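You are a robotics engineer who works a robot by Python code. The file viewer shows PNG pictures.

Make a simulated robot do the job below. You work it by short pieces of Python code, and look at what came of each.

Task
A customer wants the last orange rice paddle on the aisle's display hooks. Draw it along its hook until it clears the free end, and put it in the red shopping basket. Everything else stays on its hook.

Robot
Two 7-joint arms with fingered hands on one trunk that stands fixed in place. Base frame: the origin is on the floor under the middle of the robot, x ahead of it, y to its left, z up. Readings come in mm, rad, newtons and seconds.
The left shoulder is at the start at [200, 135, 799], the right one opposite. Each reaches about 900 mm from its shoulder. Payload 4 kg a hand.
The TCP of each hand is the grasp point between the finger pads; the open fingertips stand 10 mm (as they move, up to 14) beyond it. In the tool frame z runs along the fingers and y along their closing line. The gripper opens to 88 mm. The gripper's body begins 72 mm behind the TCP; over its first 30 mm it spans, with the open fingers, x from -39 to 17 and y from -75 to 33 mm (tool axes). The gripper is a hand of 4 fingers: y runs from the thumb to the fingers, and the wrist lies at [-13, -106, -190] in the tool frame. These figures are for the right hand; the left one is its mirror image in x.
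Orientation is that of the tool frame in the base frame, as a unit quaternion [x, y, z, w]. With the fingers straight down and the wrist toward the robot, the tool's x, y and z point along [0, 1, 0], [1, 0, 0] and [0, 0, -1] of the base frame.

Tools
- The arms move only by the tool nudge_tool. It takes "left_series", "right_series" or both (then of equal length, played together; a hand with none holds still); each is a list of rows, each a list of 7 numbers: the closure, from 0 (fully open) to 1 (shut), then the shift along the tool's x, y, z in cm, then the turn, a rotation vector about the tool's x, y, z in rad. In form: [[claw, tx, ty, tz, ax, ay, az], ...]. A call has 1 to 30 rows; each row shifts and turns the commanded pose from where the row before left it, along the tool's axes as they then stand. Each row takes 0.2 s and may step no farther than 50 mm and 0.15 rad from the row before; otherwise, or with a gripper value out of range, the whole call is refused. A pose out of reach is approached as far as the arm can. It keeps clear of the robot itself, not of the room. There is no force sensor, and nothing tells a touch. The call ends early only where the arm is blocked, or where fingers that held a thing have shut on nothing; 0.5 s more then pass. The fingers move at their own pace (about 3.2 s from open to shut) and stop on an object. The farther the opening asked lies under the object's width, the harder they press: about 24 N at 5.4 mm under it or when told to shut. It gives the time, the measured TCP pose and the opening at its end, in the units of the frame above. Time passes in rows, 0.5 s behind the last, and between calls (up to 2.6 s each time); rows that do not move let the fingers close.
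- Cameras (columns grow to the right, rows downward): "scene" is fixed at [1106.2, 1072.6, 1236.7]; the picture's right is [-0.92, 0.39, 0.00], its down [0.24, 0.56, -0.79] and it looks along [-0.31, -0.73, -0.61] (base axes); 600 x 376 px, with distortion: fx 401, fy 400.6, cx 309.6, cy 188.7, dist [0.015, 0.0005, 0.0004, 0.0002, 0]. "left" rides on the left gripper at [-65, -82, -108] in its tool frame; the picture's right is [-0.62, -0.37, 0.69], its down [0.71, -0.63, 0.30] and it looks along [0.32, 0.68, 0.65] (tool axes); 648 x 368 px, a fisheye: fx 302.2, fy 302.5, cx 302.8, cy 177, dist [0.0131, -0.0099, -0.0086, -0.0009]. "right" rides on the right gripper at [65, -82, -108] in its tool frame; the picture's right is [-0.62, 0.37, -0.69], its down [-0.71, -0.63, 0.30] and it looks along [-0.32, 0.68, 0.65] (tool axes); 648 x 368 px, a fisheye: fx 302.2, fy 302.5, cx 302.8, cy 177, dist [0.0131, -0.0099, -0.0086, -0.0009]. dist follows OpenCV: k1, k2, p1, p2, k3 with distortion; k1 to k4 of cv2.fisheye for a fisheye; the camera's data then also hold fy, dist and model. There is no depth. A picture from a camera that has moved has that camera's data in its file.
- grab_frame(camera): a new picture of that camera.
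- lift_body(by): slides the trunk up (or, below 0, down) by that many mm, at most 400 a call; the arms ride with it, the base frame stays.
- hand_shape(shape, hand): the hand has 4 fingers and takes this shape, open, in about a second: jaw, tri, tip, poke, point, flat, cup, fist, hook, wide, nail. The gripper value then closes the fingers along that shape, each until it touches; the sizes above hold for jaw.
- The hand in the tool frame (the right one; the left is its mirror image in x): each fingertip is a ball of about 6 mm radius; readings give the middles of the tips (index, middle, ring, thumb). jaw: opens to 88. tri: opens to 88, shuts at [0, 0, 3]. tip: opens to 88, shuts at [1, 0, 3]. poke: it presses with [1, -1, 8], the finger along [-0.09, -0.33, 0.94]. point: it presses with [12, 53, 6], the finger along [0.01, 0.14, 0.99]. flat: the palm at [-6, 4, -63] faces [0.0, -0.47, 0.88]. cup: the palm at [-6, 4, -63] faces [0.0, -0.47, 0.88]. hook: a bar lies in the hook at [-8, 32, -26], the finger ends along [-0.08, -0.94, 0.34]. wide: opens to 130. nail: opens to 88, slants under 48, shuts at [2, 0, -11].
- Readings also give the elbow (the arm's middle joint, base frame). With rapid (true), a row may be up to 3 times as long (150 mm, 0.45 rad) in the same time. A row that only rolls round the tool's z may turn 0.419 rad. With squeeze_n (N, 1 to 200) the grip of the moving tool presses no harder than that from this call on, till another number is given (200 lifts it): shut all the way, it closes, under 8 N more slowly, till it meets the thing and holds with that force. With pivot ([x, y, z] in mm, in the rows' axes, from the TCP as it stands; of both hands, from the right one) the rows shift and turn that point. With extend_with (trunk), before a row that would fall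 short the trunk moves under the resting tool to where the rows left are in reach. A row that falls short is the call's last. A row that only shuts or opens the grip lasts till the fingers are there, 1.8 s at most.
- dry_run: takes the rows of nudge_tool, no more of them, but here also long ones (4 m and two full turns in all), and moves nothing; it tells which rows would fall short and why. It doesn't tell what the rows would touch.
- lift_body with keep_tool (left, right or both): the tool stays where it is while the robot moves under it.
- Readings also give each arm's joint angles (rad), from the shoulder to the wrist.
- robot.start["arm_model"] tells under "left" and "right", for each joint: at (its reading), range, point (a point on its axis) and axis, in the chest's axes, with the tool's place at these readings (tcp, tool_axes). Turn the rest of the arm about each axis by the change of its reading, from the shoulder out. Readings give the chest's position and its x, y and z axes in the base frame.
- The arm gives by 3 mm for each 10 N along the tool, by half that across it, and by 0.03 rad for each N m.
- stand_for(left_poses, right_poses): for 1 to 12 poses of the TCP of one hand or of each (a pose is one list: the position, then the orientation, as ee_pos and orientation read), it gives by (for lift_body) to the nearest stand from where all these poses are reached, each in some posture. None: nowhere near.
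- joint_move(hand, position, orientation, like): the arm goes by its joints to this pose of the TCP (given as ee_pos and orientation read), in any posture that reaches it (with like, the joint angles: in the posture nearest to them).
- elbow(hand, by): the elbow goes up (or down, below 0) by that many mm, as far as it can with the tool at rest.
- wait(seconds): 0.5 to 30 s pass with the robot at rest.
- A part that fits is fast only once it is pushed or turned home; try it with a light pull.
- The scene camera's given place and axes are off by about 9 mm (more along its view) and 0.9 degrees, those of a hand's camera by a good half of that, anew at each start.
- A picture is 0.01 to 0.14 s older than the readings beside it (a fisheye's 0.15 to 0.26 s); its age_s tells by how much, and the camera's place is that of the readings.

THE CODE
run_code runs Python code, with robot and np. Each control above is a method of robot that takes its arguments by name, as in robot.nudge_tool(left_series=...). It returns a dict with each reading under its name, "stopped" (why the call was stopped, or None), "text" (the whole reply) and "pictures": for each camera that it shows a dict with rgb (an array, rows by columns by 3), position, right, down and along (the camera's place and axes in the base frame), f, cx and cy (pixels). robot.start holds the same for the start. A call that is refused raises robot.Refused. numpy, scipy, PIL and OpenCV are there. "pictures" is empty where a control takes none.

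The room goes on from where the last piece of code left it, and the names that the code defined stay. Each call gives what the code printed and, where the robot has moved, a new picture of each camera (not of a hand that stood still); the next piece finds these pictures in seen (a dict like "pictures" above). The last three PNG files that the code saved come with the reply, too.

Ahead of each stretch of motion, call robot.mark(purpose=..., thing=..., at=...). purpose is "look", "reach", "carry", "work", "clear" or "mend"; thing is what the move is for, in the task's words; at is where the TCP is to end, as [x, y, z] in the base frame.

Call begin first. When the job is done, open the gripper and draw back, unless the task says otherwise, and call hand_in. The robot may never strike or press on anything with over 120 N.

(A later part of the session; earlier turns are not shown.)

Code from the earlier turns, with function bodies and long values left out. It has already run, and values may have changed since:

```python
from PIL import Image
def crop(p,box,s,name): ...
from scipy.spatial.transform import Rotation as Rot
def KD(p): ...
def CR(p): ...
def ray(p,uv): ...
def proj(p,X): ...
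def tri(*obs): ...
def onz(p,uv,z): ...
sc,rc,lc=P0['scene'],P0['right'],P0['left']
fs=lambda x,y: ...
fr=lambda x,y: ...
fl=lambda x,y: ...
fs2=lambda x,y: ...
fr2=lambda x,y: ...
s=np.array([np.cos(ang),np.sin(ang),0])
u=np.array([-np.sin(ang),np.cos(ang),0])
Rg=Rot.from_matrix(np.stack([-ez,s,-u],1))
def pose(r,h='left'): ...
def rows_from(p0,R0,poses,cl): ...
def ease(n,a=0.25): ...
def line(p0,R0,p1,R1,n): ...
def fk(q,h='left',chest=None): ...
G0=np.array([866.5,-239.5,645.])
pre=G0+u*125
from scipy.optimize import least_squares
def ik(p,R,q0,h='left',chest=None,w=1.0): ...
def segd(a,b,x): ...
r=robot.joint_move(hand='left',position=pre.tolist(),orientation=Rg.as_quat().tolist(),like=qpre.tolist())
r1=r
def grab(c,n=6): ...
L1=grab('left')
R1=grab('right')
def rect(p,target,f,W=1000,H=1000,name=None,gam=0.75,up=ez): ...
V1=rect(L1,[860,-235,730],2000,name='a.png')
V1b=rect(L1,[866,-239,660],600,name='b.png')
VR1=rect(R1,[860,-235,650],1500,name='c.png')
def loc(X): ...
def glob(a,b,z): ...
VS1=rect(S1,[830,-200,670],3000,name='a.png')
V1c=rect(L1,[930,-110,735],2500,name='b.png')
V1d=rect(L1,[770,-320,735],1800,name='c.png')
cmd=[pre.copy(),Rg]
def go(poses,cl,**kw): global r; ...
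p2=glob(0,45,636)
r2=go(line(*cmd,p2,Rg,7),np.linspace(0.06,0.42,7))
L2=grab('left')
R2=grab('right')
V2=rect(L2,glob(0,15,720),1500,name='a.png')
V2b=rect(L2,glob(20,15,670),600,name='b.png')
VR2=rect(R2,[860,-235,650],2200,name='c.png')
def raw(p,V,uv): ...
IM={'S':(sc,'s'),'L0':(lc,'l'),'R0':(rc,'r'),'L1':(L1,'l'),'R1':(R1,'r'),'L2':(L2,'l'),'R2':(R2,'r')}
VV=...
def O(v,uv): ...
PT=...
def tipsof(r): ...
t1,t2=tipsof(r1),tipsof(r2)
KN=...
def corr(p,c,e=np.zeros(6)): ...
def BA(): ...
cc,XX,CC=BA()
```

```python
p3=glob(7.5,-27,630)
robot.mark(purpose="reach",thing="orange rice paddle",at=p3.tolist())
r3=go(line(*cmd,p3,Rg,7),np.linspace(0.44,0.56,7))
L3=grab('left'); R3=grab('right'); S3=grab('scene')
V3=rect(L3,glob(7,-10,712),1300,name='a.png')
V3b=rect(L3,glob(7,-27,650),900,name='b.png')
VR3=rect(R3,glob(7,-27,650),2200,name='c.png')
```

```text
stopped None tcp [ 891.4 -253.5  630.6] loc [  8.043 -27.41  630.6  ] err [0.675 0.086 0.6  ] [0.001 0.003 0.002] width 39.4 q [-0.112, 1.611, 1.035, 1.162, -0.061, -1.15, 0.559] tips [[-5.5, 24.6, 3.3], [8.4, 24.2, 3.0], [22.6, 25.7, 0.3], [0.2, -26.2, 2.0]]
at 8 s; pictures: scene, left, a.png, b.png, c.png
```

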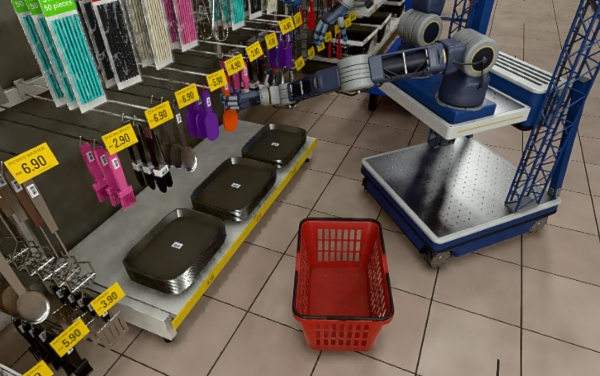

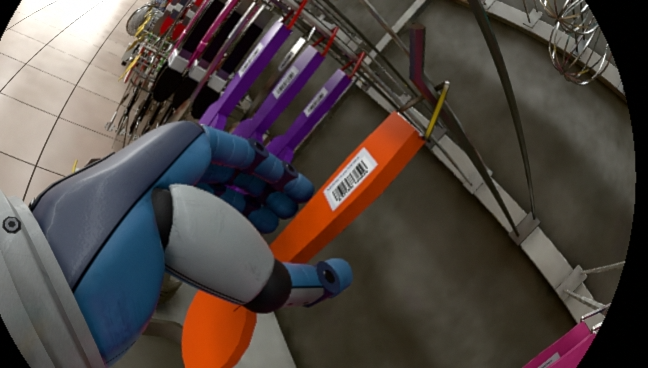

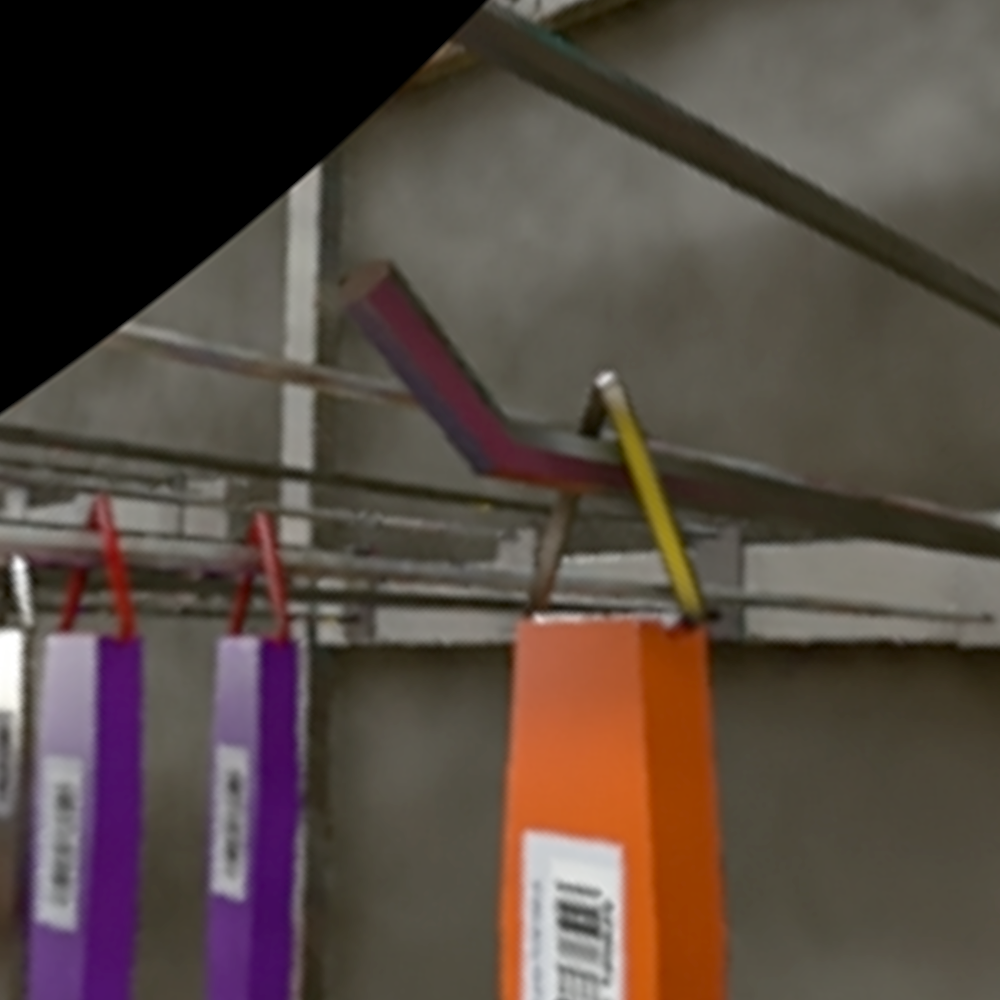

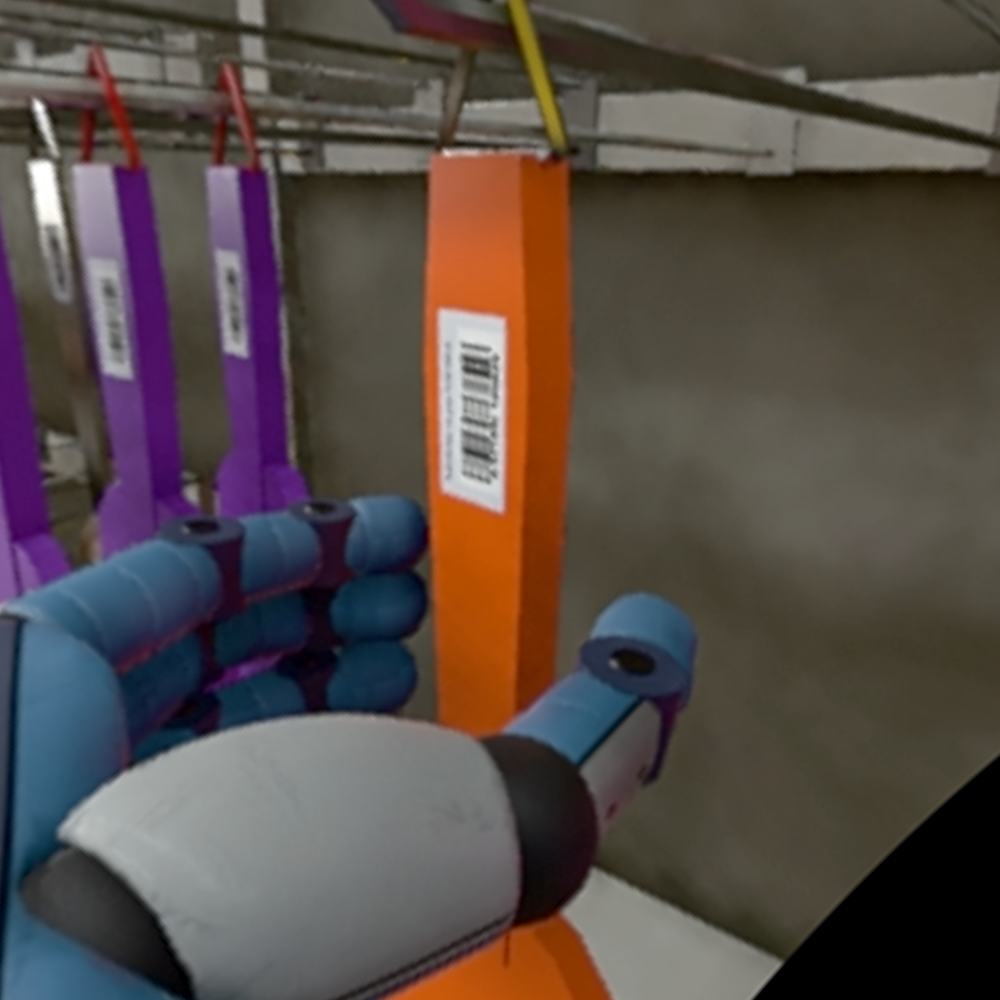

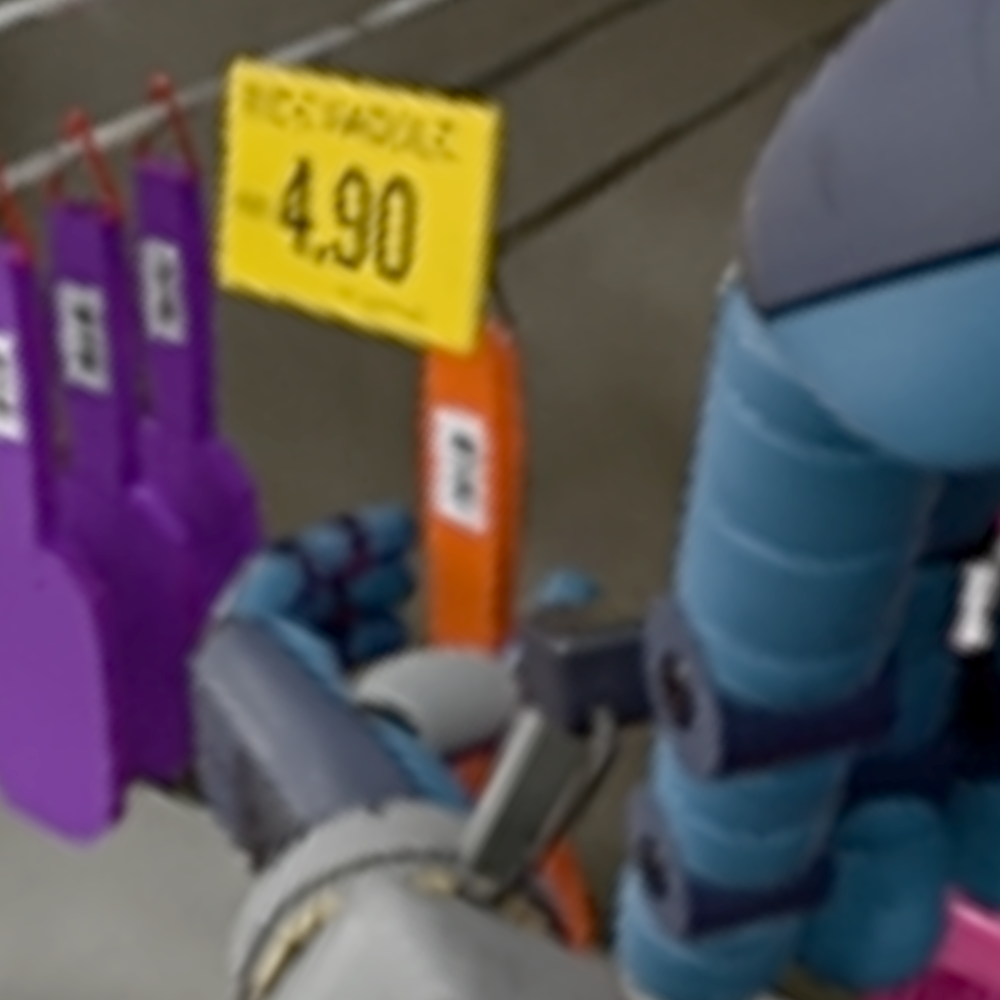

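```python
IM['L3']=(L3,'l'); IM['R3']=(R3,'r'); VV.update(V3=('L3',V3),V3b=('L3',V3b),VR3=('R3',VR3))
PT['apex'].append(O('V3',(607,380))); PT['bend'].append(O('V3',(495,446)))
PT['hFL'].append(O('V3',(516,622))); PT['hFR'].append(O('V3',(640,624))); PT['hBR'].append(O('V3',(708,628)))
PT['labTL'].append(O('V3',(522,830))); PT['labTR'].append(O('V3',(624,843)))
PT['labBL']=[O('V3b',(441,492)),O('V2b',(584,546)),O('V1b',(486,506)),O('VR2',(476,450))]
PT['labBR']=[O('V3b',(503,515)),O('V2b',(618,553)),O('V1b',(514,508)),O('VR2',(531,468))]
PT['label']+= [O('V3b',(472,410)),O('VR3',(461,469))]
PT['pl2'].append(O('V3b',(110,319))); PT['pl3'].append(O('V3b',(233,304)))
PT['base'].append(O('L3',(521,238)))
t3=tipsof(r3)
KN+=[(t3[0],O('V3b',(392,535))),(t3[1],O('V3b',(390,604))),(t3[2],O('V3b',(381,677))),(t3[3],O('V3b',(645,645))),(t3[0],O('VR3',(392,532)))]
cc,XX,CC=BA()
for n,X in XX.items():
    print(n,loc(X).round(1),[round(float(np.linalg.norm(proj(CC[k],X)[0]-uv)),1) for k,uv in PT[n]])
print([ (k,(proj(CC[k],X)[0]-uv).round(1)) for X,(k,uv) in KN[-5:]])
def ons(p,uv,s0):
    o,d=ray(p,uv); t=(s0-(o-G0)@s)/(d@s); return loc(o+t*d)
sh=loc(XX['bend'])[0]
for n,q in [('tip',(364,282)),('tiptop',(388,260)),('tipfront',(338,300)),('bend',(495,446)),('bend top',(508,418)),('bend bot',(480,474)),('rod',(800,497))]:
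    print(n,ons(CC['L3'],O('V3',q)[1],sh))
print('upper',ons(CC['L3'],O('V3',(480,30))[1],sh))
```

```text
rms 0.5853806745044554 {'s': array([-5.383,  4.788, -1.532, -0.007, -0.012,  0.003]), 'l': array([-0.987,  0.857,  3.629, -0.006,  0.003,  0.001]), 'r': array([ 3.353,  1.578,  2.118, -0.004,  0.003,  0.003])}
TL [ 44.   10.  764.4] [0.2, 0.1, 0.8, 0.2]
TR [-31.1  27.6 770.1] [0.2, 0.3, 0.3, 0.3, 0.2]
BR [-32.5  39.1 723.7] [0.1, 0.3, 0.4, 0.1, 0.7]
BL [ 42.3  21.2 718. ] [0.1, 0.1, 0.4, 0.1, 0.2]
5TL [173.4  31.  769.5] [0.1, 0.2]
5TR [ 93.7  39.9 765.1] [0.1, 0.1, 0.3]
5BR [ 99.3  48.8 718.8] [0.3, 0.8, 0.9, 0.5]
5BL [176.   41.4 723.8] [0.7, 0.3, 0.7]
2TL [-84.9  10.8 767.5] [0.1, 0.3]
2BL [-85.7  28.4 722.4] [0.2, 0.7, 0.2]
label [  7.5 -21.9 663.2] [0.2, 0.3, 0.4, 0.0, 0.1, 0.2, 0.0, 0.0]
labTR [ -0.  -20.2 677.6] [0.2, 0.2, 1.0, 0.3]
labTL [ 14.7 -22.8 677.3] [0.3, 0.3, 0.5, 0.4]
pl1 [136.1  -5.7 663.7] [0.3, 0.1, 0.1, 0.1, 0.3, 0.1]
pl2 [136.3 -41.1 663.4] [0.3, 0.2, 0.2, 0.2, 0.2]
pl3 [138.5 -78.9 663.5] [0.2, 0.1, 0.3, 0.1, 0.4]
apex [  7.6 -28.5 723.3] [0.9, 0.5, 0.9]
bend [  4.4  -7.4 712.8] [0.7, 0.6, 0.6]
hFL [ 16.9 -24.4 697.8] [0.5, 0.2, 0.3]
hFR [ -2.  -20.3 697.3] [0.3, 0.3, 0.1]
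hBR [ -3.8 -28.7 697. ] [0.1, 0.3, 0.2]
base [  15.7 -519.8  712.5] [0.4, 0.9, 2.1]
b1 [259.3 351.5 235.6] [0.2, 0.8, 0.1]
b2 [335.7 382.9 236.3] [0.2, 0.1, 0.3]
b3 [154.3 621.2 237.9] [0.0, 0.1]
b4 [231.2 652.3 239.3] [0.1, 0.1]
tile1 [ 94.5 205.1  -0. ] [0.1, 0.1]
tile2 [394.6 207.5   0.1] [0.2, 0.3]
labBL [ 14.3 -22.5 648.9] [0.4, 0.6, 0.1, 0.7]
labBR [ -0.2 -19.1 649.5] [0.1, 0.3, 0.2, 0.9]
[('L3', array([ 2. , -0.7])), ('L3', array([2.6, 1.2])), ('L3', array([1.8, 0. ])), ('L3', array([-0.1, -1.1])), ('R3', array([ 0.2, -0. ]))]
tip [  4.424   8.381 724.607]
tiptop [  4.424   5.754 727.077]
tipfront [  4.424  11.117 722.52 ]
bend [  4.424  -7.503 713.021]
bend top [  4.424  -9.247 715.812]
bend bot [  4.424  -5.548 710.278]
rod [  4.424 -61.941 713.571]
upper [  4.424  -5.375 751.511]
at 8 s; pictures: none, as the robot has not moved
```

```python
p4=glob(6,-27,630)
robot.mark(purpose="reach",thing="orange rice paddle",at=p4.tolist())
r4=go([(p4,Rg)]*2,[0.66,1.0],squeeze_n=15)
L4=grab('left',4); R4=grab('right',4)
V4=rect(L4,glob(7,-10,712),1300,name='a.png')
V4b=rect(L4,glob(7,-27,650),900,name='b.png')
VR4=rect(R4,glob(7,-27,650),2200,name='c.png')
```

```text
stopped None tcp [ 889.2 -254.3  631.1] loc [  5.91  -26.446 631.1  ] err [-0.451  0.333  1.1  ] [0.003 0.    0.001] width 10.4 q [-0.113, 1.613, 1.035, 1.162, -0.059, -1.152, 0.559] tips [[-3.9, 3.7, 0.8], [9.2, 4.7, 0.1], [22.9, 8.8, -0.6], [0.3, -2.4, -2.3]]
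at 11 s; pictures: scene, left, a.png, b.png, c.png
```

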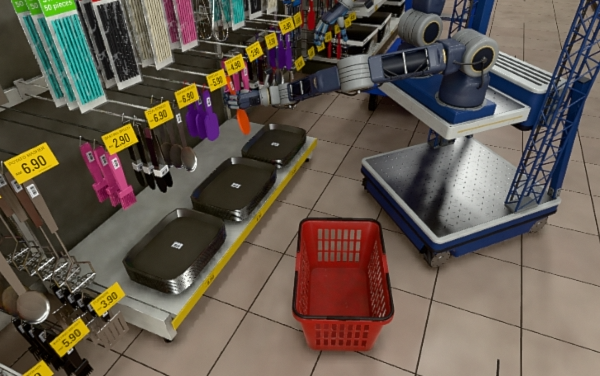

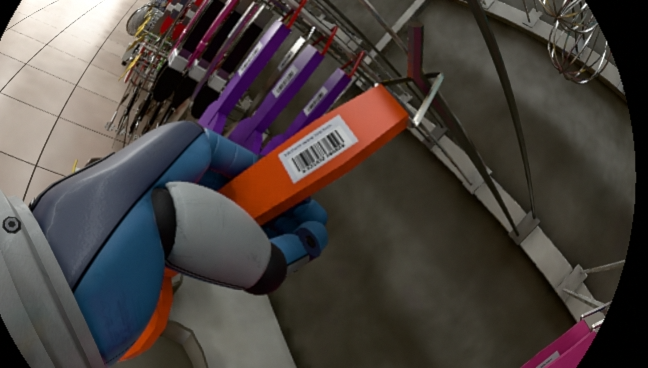

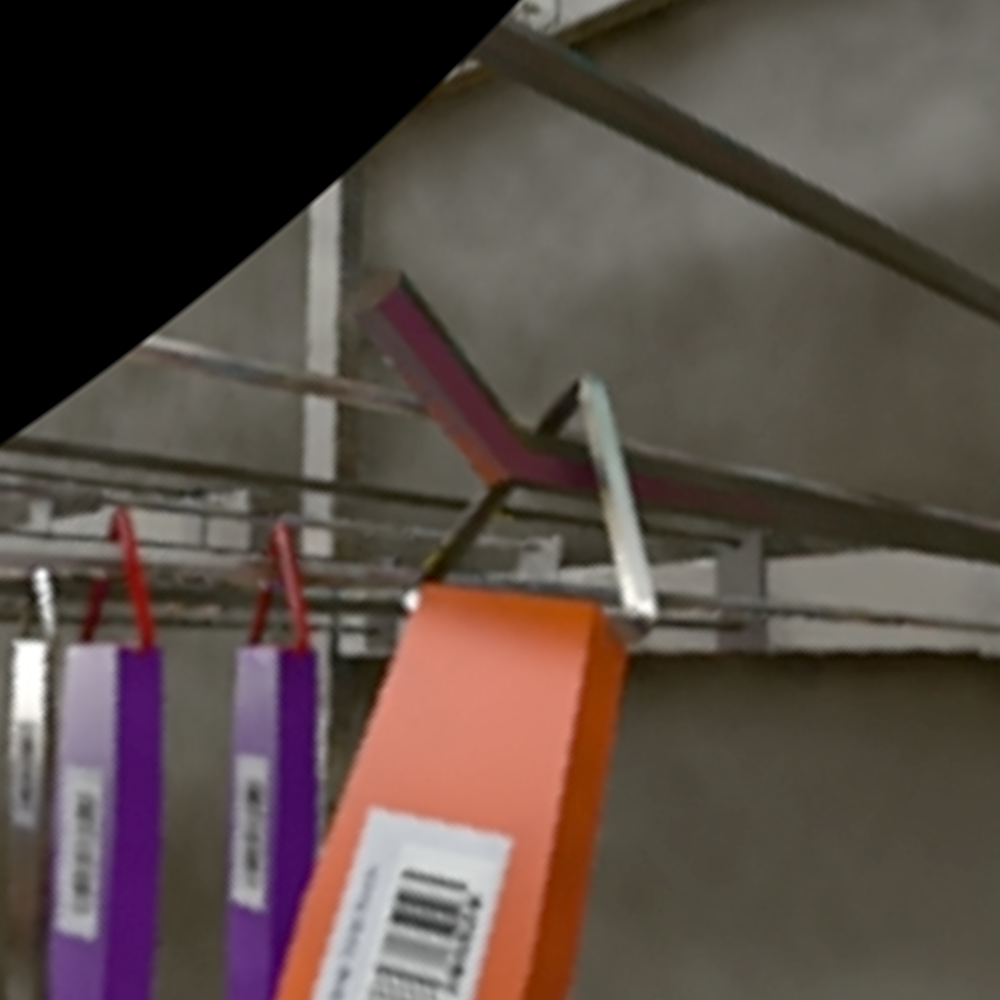

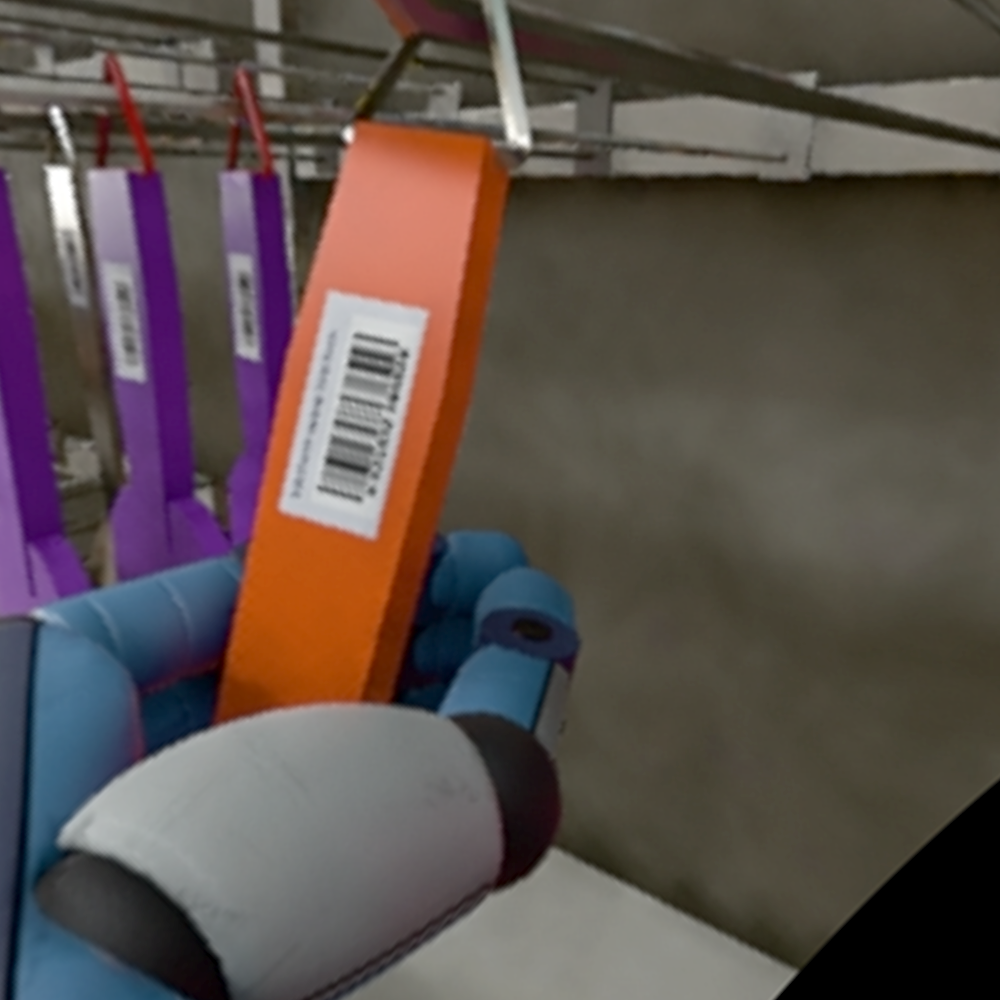

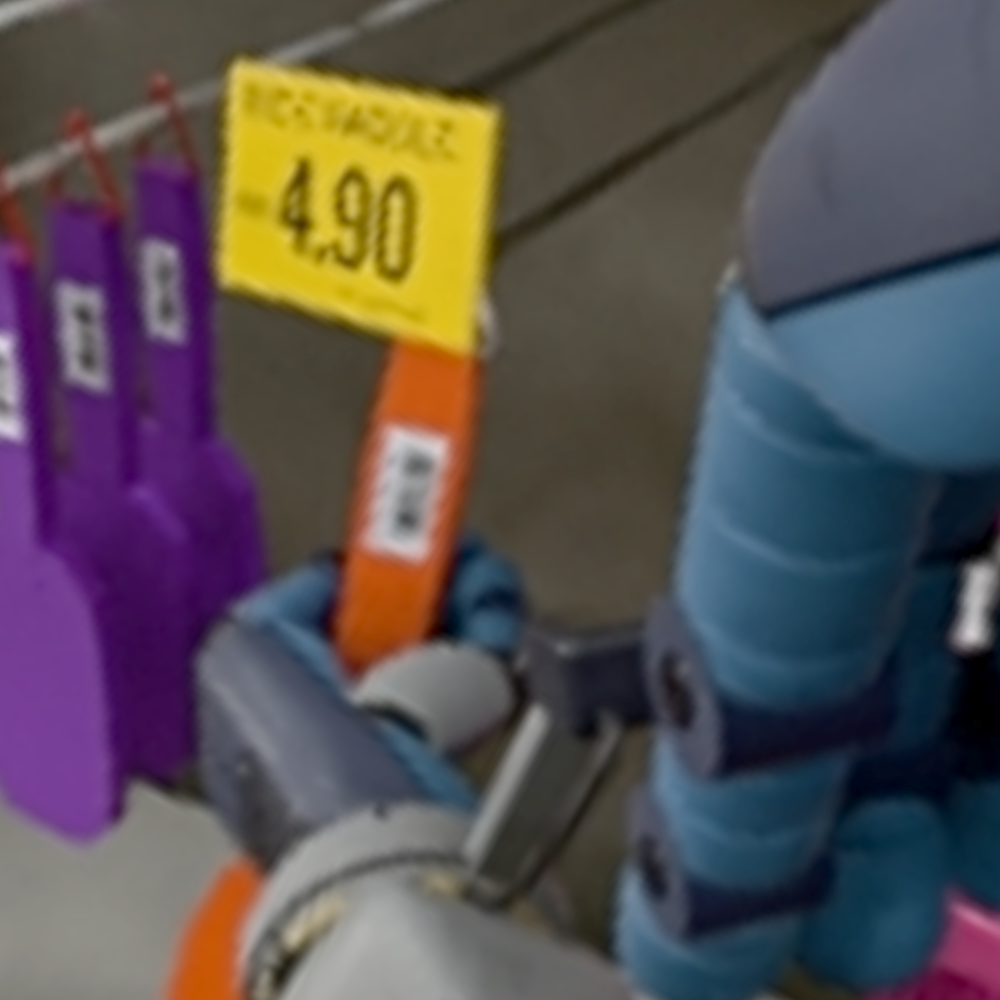

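```python
print(r4['text'])
L4b=grab('left',2); S4=grab('scene',4)
print('diff',np.abs(L4b['rgb'].astype(float)-L4['rgb']).mean())
CL4=corr(L4,cc['l']); CR4=corr(R4,cc['r']); CS=CC['S']
def T2(a,b,Va=V4b,Vb=VR4): return tri((CL4,raw(L4,Va,a)),(CR4,raw(R4,Vb,b)))
p,R=pose(r4)
lab=[((327,291),(388,425)),((429,310),(449,435)),((376,539),(427,562)),((279,512),(365,551))]
for a,b in lab:
    X,e=T2(a,b); print(loc(X),R.inv().apply(X-p),e)
# rigid fit of paddle model
mod=np.array([XX[k] for k in ['labTL','labTR','labBR','labBL','hFL','hFR','apex']]+[glob(6.3,-27,534)])
obsL=[raw(L4,V4b,a) for a,b in lab]+[raw(L4,V4,q) for q in [(422,586),(599,604),(588,380)]]
obsR=[raw(R4,VR4,b) for a,b in lab]
c0=XX['label']
def fit(x): 
    M=Rot.from_rotvec(x[3:]).apply(mod-c0)+c0+x[:3]
    return np.r_[(proj(CL4,M[:7])-obsL).ravel(),(proj(CR4,M[:4])-obsR).ravel()]
o=least_squares(fit,np.zeros(6)); print(o.fun.round(1))
Q=Rot.from_rotvec(o.x[3:]); tf=lambda X:Q.apply(X-c0)+c0+o.x[:3]
print('rot s,u,z',np.degrees([o.x[3:]@s,o.x[3:]@u,o.x[5]]))
for z in [723,697,660,635,620,605,585,534,485]:
    X=tf(glob(6.3,-27,z)); print(z,loc(X),'tool',R.inv().apply(X-p))
VS4=rect(S4,glob(7,0,630),4000,name='a.png')
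VR4b=rect(R4,glob(7,0,610),1700,name='b.png')
V4c=rect(L4b,glob(7,0,620),700,name='c.png',gam=0.55)
```

```text
clock: 10.5
left_ee_pos: [889.2, -254.3, 631.1]
left_orientation: [0.275, 0.652, -0.273, 0.651]
left_grip_width: 10.4
left_shape: jaw
left_fingertips: [[-3.9, 3.7, 0.8], [9.2, 4.7, 0.1], [22.9, 8.8, -0.6], [0.3, -2.4, -2.3]]
left_joint angles: [-0.113, 1.613, 1.035, 1.162, -0.059, -1.152, 0.559]
left_elbow: [555.4, 63.9, 763.9]
right_ee_pos: [516.7, -185.5, 783.7]
right_orientation: [0.707, 0.707, -0.001, -0.001]
right_grip_width: 87.6
right_shape: jaw
right_fingertips: [[4.8, 48.8, 2.2], [-8.6, 51.0, 3.0], [-22.6, 49.9, 0.8], [0.3, -50.2, 0.9]]
right_joint angles: [-0.136, -0.239, -0.375, 2.525, 0.309, 0.222, -0.538]
right_elbow: [150.4, -156.7, 1159.5]
left joints allow a turn about the tool's z of: [1.92, -3.491]
trunk travel left (down, up): [-254.0, 516.0]
chest position: [200.0, 1.8, 801.8]
chest axes: [[1.0, 0.0, -0.0014], [0.0, 1.0, 0.0003], [0.0014, -0.0003, 1.0]]
diff 1.740396873322598
[ 14.555  -1.572 681.265] [-50.087   8.783 -24.983] [0.1, 0.1]
[  1.665  -6.626 679.531] [-48.392  -4.118 -19.942] [0.1, 0.1]
[  0.418   5.478 653.182] [-22.017  -5.401 -31.985] [0.3, 0.3]
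[ 15.027   8.512 653.938] [-22.735   9.213 -35.001] [0.6, 0.6]
[ 0.6 -0.3  1.1 -0.2 -0.5 -0.1  0.  -0.  -0.7  0.1 -1.1  0.4  0.3 -0.2
  0.1  0.5 -0.4  0.9  0.3  0.3  0.8  0.2]
rot s,u,z [18.37  -6.204 21.55 ]
723 [  4.747 -21.911 722.317] tool [-91.209  -0.969  -4.756]
697 [  5.909 -13.408 697.775] tool [-66.643   0.155 -13.198]
660 [  7.563  -1.307 662.849] tool [-31.685   1.754 -25.213]
635 [  8.681   6.869 639.25 ] tool [ -8.064   2.834 -33.331]
620 [  9.351  11.775 625.091] tool [  6.108   3.482 -38.202]
605 [ 10.022  16.68  610.931] tool [ 20.281   4.13  -43.072]
585 [ 10.916  23.221 592.052] tool [ 39.177   4.995 -49.567]
534 [ 13.195  39.901 543.911] tool [ 87.363   7.198 -66.127]
485 [ 15.386  55.926 497.657] tool [133.66    9.316 -82.038]
at 11 s; pictures: a.png, b.png, c.png
```

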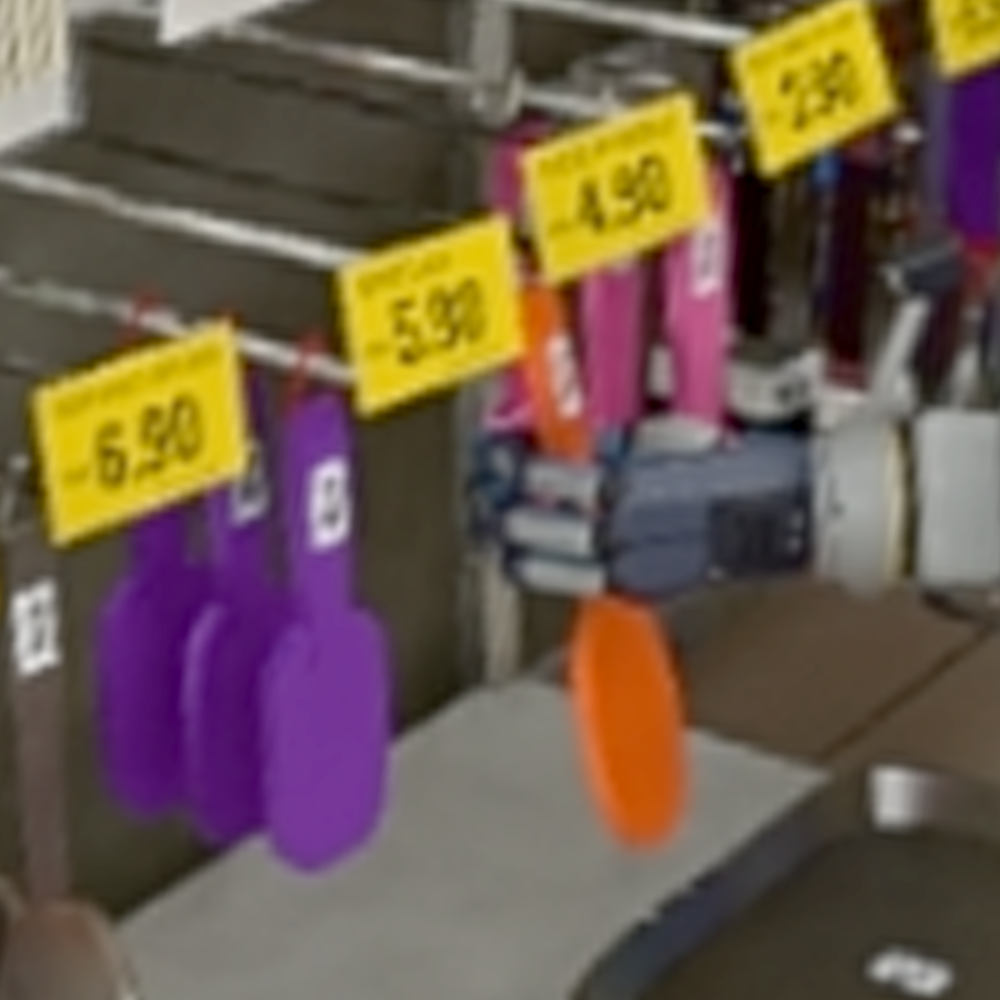

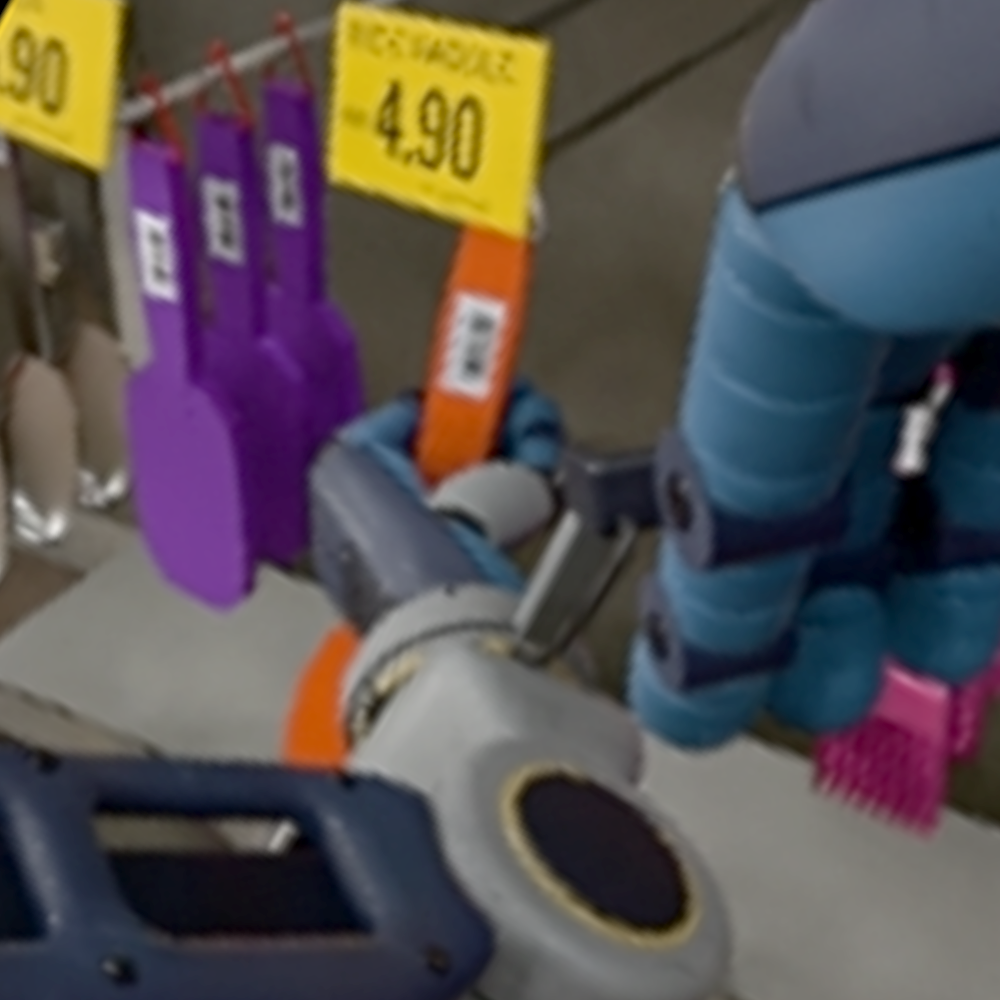

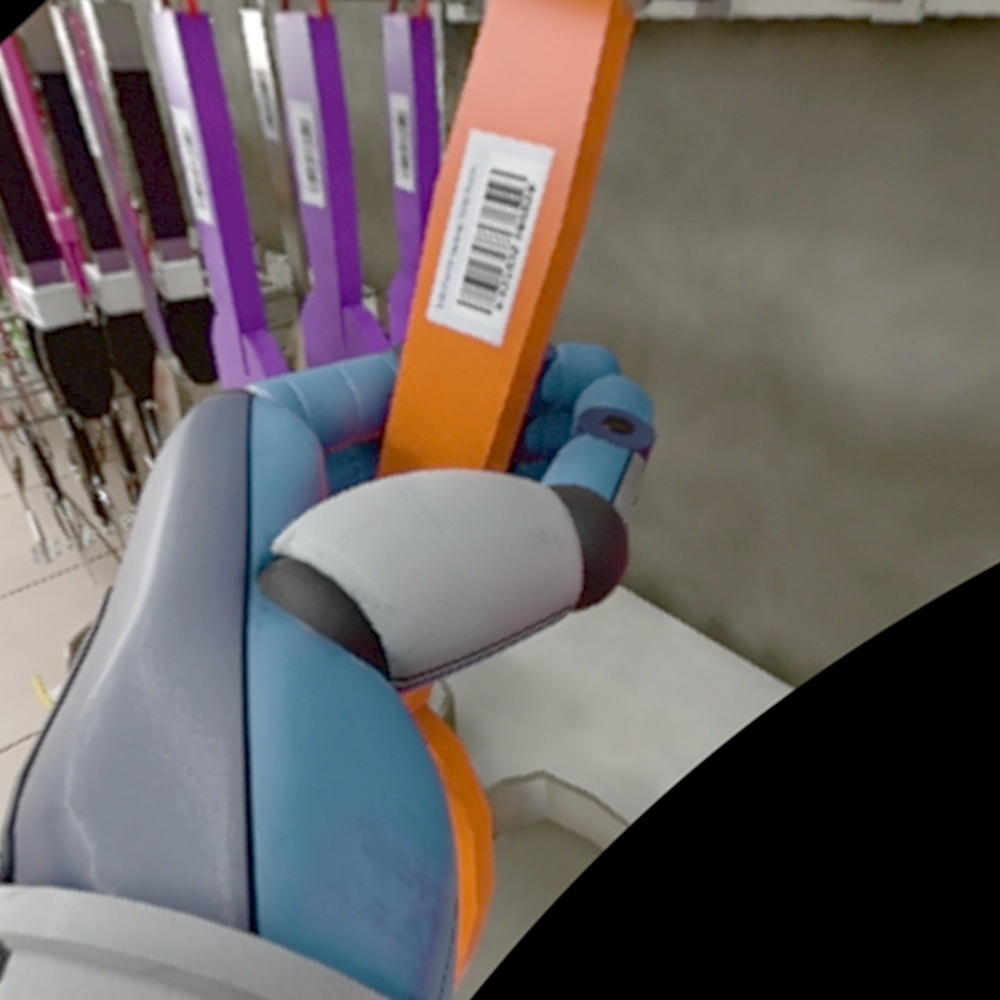

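```python
p5=glob(5.5,-19.5,635.5)
robot.mark(purpose="work",thing="orange rice paddle",at=p5.tolist())
r5=go([(glob(6,-26,632.5),Rg),(glob(5.7,-23,634.8),Rg),(p5,Rg)],1.0)
L5=grab('left',4); R5=grab('right',4)
V5=rect(L5,glob(7,-10,712),1300,name='a.png')
Image.fromarray(np.vstack([L4['rgb'],L5['rgb'],np.clip(3*np.abs(L4['rgb'].astype(int)-L5['rgb']),0,255).astype(np.uint8)])).save('b.png')
VR5=rect(R5,glob(7,-27,650),2200,name='c.png')
```

```text
stopped None tcp [ 882.8 -250.7  635.2] loc [  3.844 -19.4   635.2  ] err [-1.255 -1.085 -0.3  ] [0.003 0.    0.001] width 0.0 q [-0.091, 1.595, 1.035, 1.22, -0.056, -1.18, 0.555] tips [[-4.9, 5.3, 3.0], [8.7, 1.7, 1.8], [22.9, 1.4, -0.1], [-0.5, -1.9, -0.1]]
at 12 s; pictures: scene, left, a.png, b.png, c.png
```

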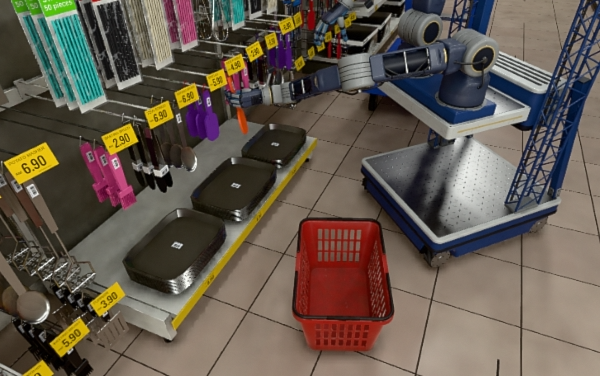

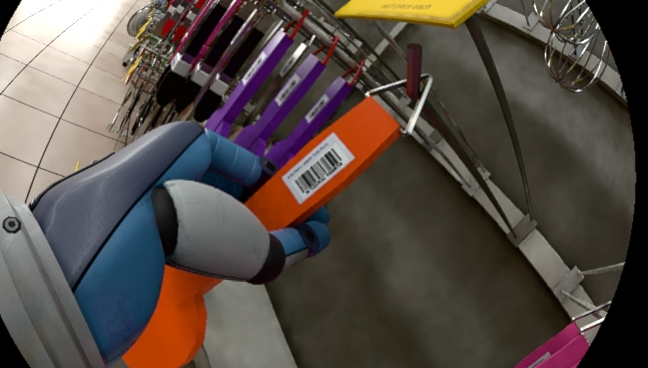

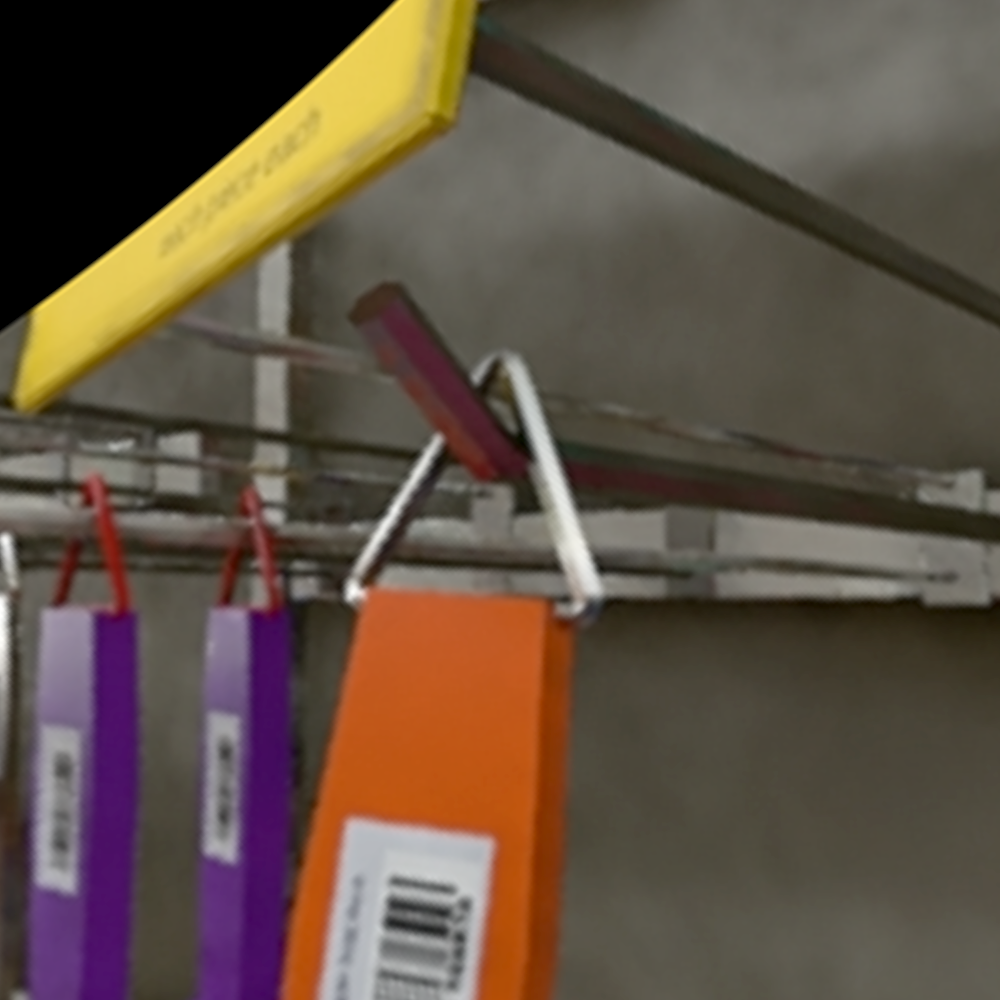

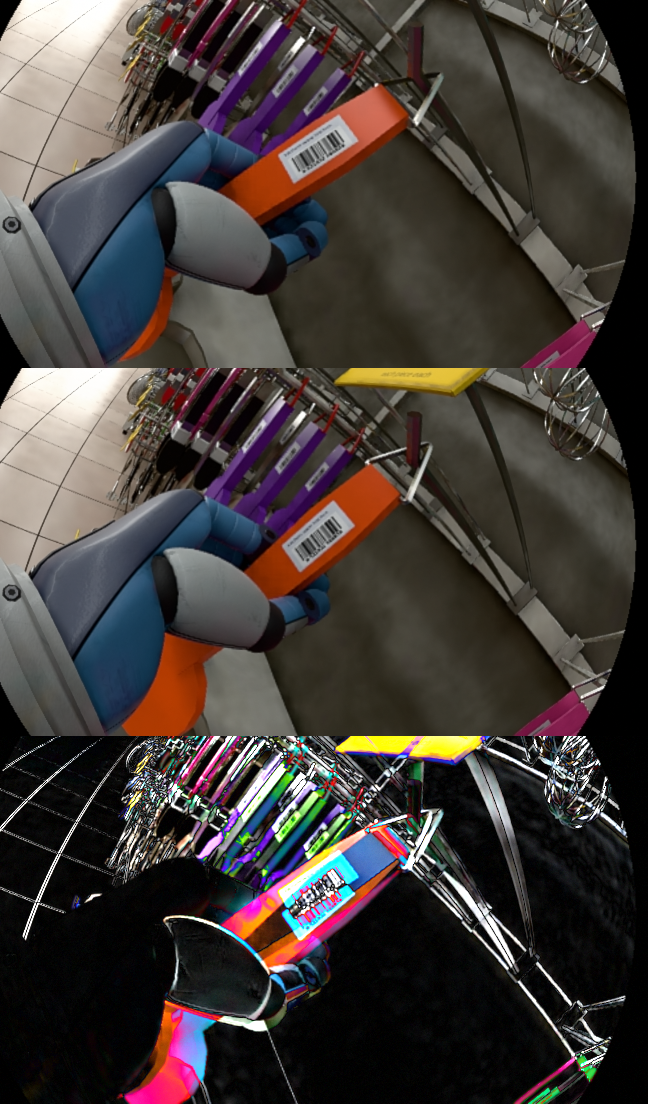

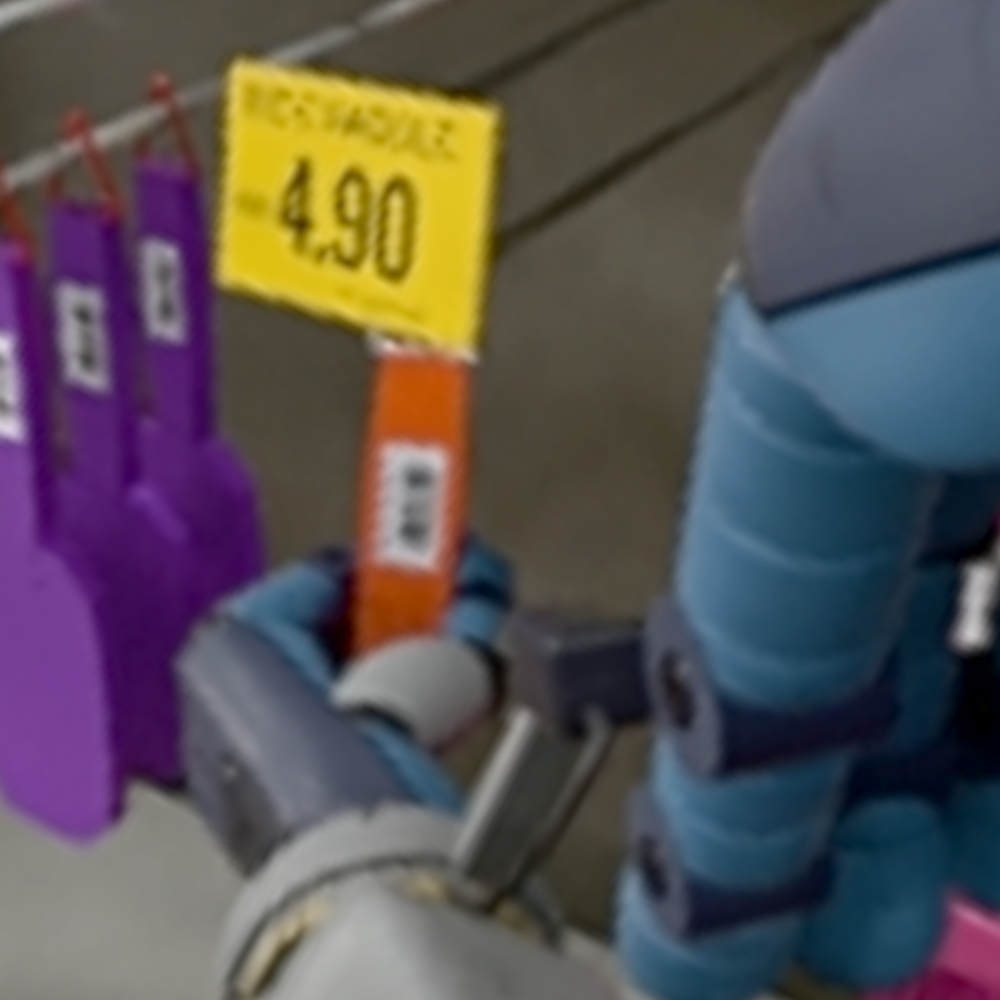

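```python
CL5=corr(L5,cc['l']); CR5=corr(R5,cc['r'])
def fitpad(obs,x0=np.zeros(6)):
    # obs: (corrected cam, model index, raw pixel)
    def f(x):
        M=Rot.from_rotvec(x[3:]).apply(mod-c0)+c0+x[:3]
        return np.concatenate([proj(C,M[i])[0]-uv for C,i,uv in obs])
    o=least_squares(f,x0); Q=Rot.from_rotvec(o.x[3:]); tf=lambda X:Q.apply(X-c0)+c0+o.x[:3]
    w=Q.apply(mod[0]+mod[3]+mod[4]-mod[1]-mod[2]-mod[5])
    print('res',np.abs(o.fun).max().round(1),'twist',np.degrees(np.arctan2(w@u,w@s)).round(1),'apex',loc(tf(mod[6])))
    for z in [697,635,585,485]: print(z,loc(tf(glob(6.3,-26,z))).round(1))
    return tf,o.x
ob=[(CL5,i,raw(L5,V5,q)) for i,q in [(0,(345,818)),(1,(496,840)),(4,(367,590)),(5,(547,600)),(6,(503,358))]]+[(CR5,i,raw(R5,VR5,q)) for i,q in [(0,(383,443)),(1,(447,446)),(2,(437,570)),(3,(374,566))]]
tf5,x5=fitpad(ob)
for th in [55,60,65]:
    Rn=Rot.from_rotvec([0,0,-np.radians(th)])*Rg; pn=glob(5,-12,635)
    d=robot.dry_run(left_series=rows_from(*cmd,line(*cmd,pn,Rn,12),0.5)); print(th,d['text'])
    q,e=ik(pn,Rn,r5['left_joint angles']); print(q,e,fk(q)[0][3],loc(fk(q)[0][5]))
print('purple blade edge',[loc(ray(CC['L1'],O('V1b',q)[1])[0]+ray(CC['L1'],O('V1b',q)[1])[1]*((-9-loc(CC['L1']['position'])[1])/(ray(CC['L1'],O('V1b',q)[1])[1]@u))).round() for q in [(300,575),(305,640),(272,545)]])
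```

```text
res 1.0 twist 11.9 apex [  7.684 -11.891 723.511]
697 [  5.2  -4.8 698.2]
635 [  4.6   7.7 637.5]
585 [  4.1  17.9 588.5]
485 [  3.   38.2 490.6]
55 every row is in reach
left fingertips at the last pose, as now bent (base frame): [[883.0, -248.0, 640.0], [879.0, -247.0, 626.0], [879.0, -245.0, 612.0], [877.0, -244.0, 635.0]]
[-0.187  1.489  0.238  0.779 -1.251 -0.935  2.26 ] 0.030367116597712164 [554.524  57.501 793.368] [ 99.696 183.647 622.379]
60 every row is in reach
left fingertips at the last pose, as now bent (base frame): [[882.0, -249.0, 640.0], [879.0, -247.0, 626.0], [879.0, -245.0, 612.0], [877.0, -244.0, 635.0]]
[-0.235  1.567  0.09   0.578 -1.277 -1.025  2.457] 0.04593548457051047 [550.256  46.443 764.235] [116.376 174.663 622.381]
65 every row is in reach
left fingertips at the last pose, as now bent (base frame): [[882.0, -249.0, 640.0], [879.0, -247.0, 626.0], [879.0, -245.0, 612.0], [878.0, -244.0, 635.0]]
[-0.258  1.727 -0.085  0.222 -1.271 -1.08   2.714] 4.562053077368917 [539.93   47.366 707.108] [128.926 168.374 623.883]
purple blade edge [array([109.,  -9., 609.]), array([109.,  -9., 574.]), array([125.,  -9., 623.])]
at 12 s; pictures: scene
```

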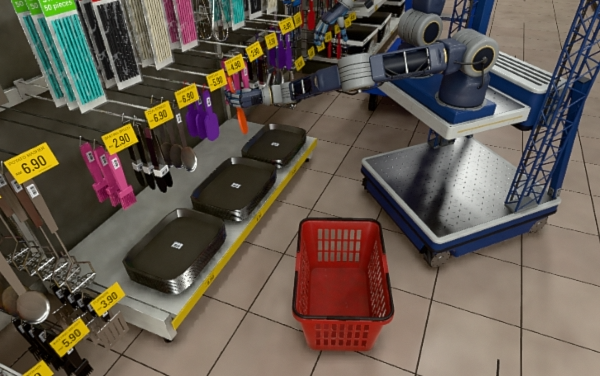

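```python
Rn=Rot.from_rotvec([0,0,-np.radians(60)])*Rg; p6=glob(5,-12,633)
robot.mark(purpose="mend",thing="orange rice paddle",at=p6.tolist())
ps=[(cmd[0].copy(),cmd[1])]+line(*cmd,p6,Rn,14)
r6=go(ps,[0.68]+list(np.maximum(0.5,0.68-0.05*np.arange(1,15))))
L6=grab('left',4); R6=grab('right',4); S6=grab('scene',4)
V6=rect(L6,glob(5,-12,670),900,name='a.png')
VS6=rect(S6,glob(7,0,630),4000,name='b.png')
VR6=rect(R6,glob(7,-12,630),2000,name='c.png')
```

```text
stopped None tcp [ 879.  -245.5  633.4] loc [  4.756 -13.024 633.4  ] err [ 0.541 -0.904  0.4  ] [ 0.004  0.001 -0.003] width 43.0 q [-0.075, 1.639, 0.738, 0.578, -1.932, -0.824, 2.466] tips [[-3.9, 26.8, 3.4], [10.5, 28.1, 2.4], [23.1, 28.2, 0.2], [1.4, -28.5, 1.8]]
at 16 s; pictures: scene, left, a.png, b.png, c.png
```

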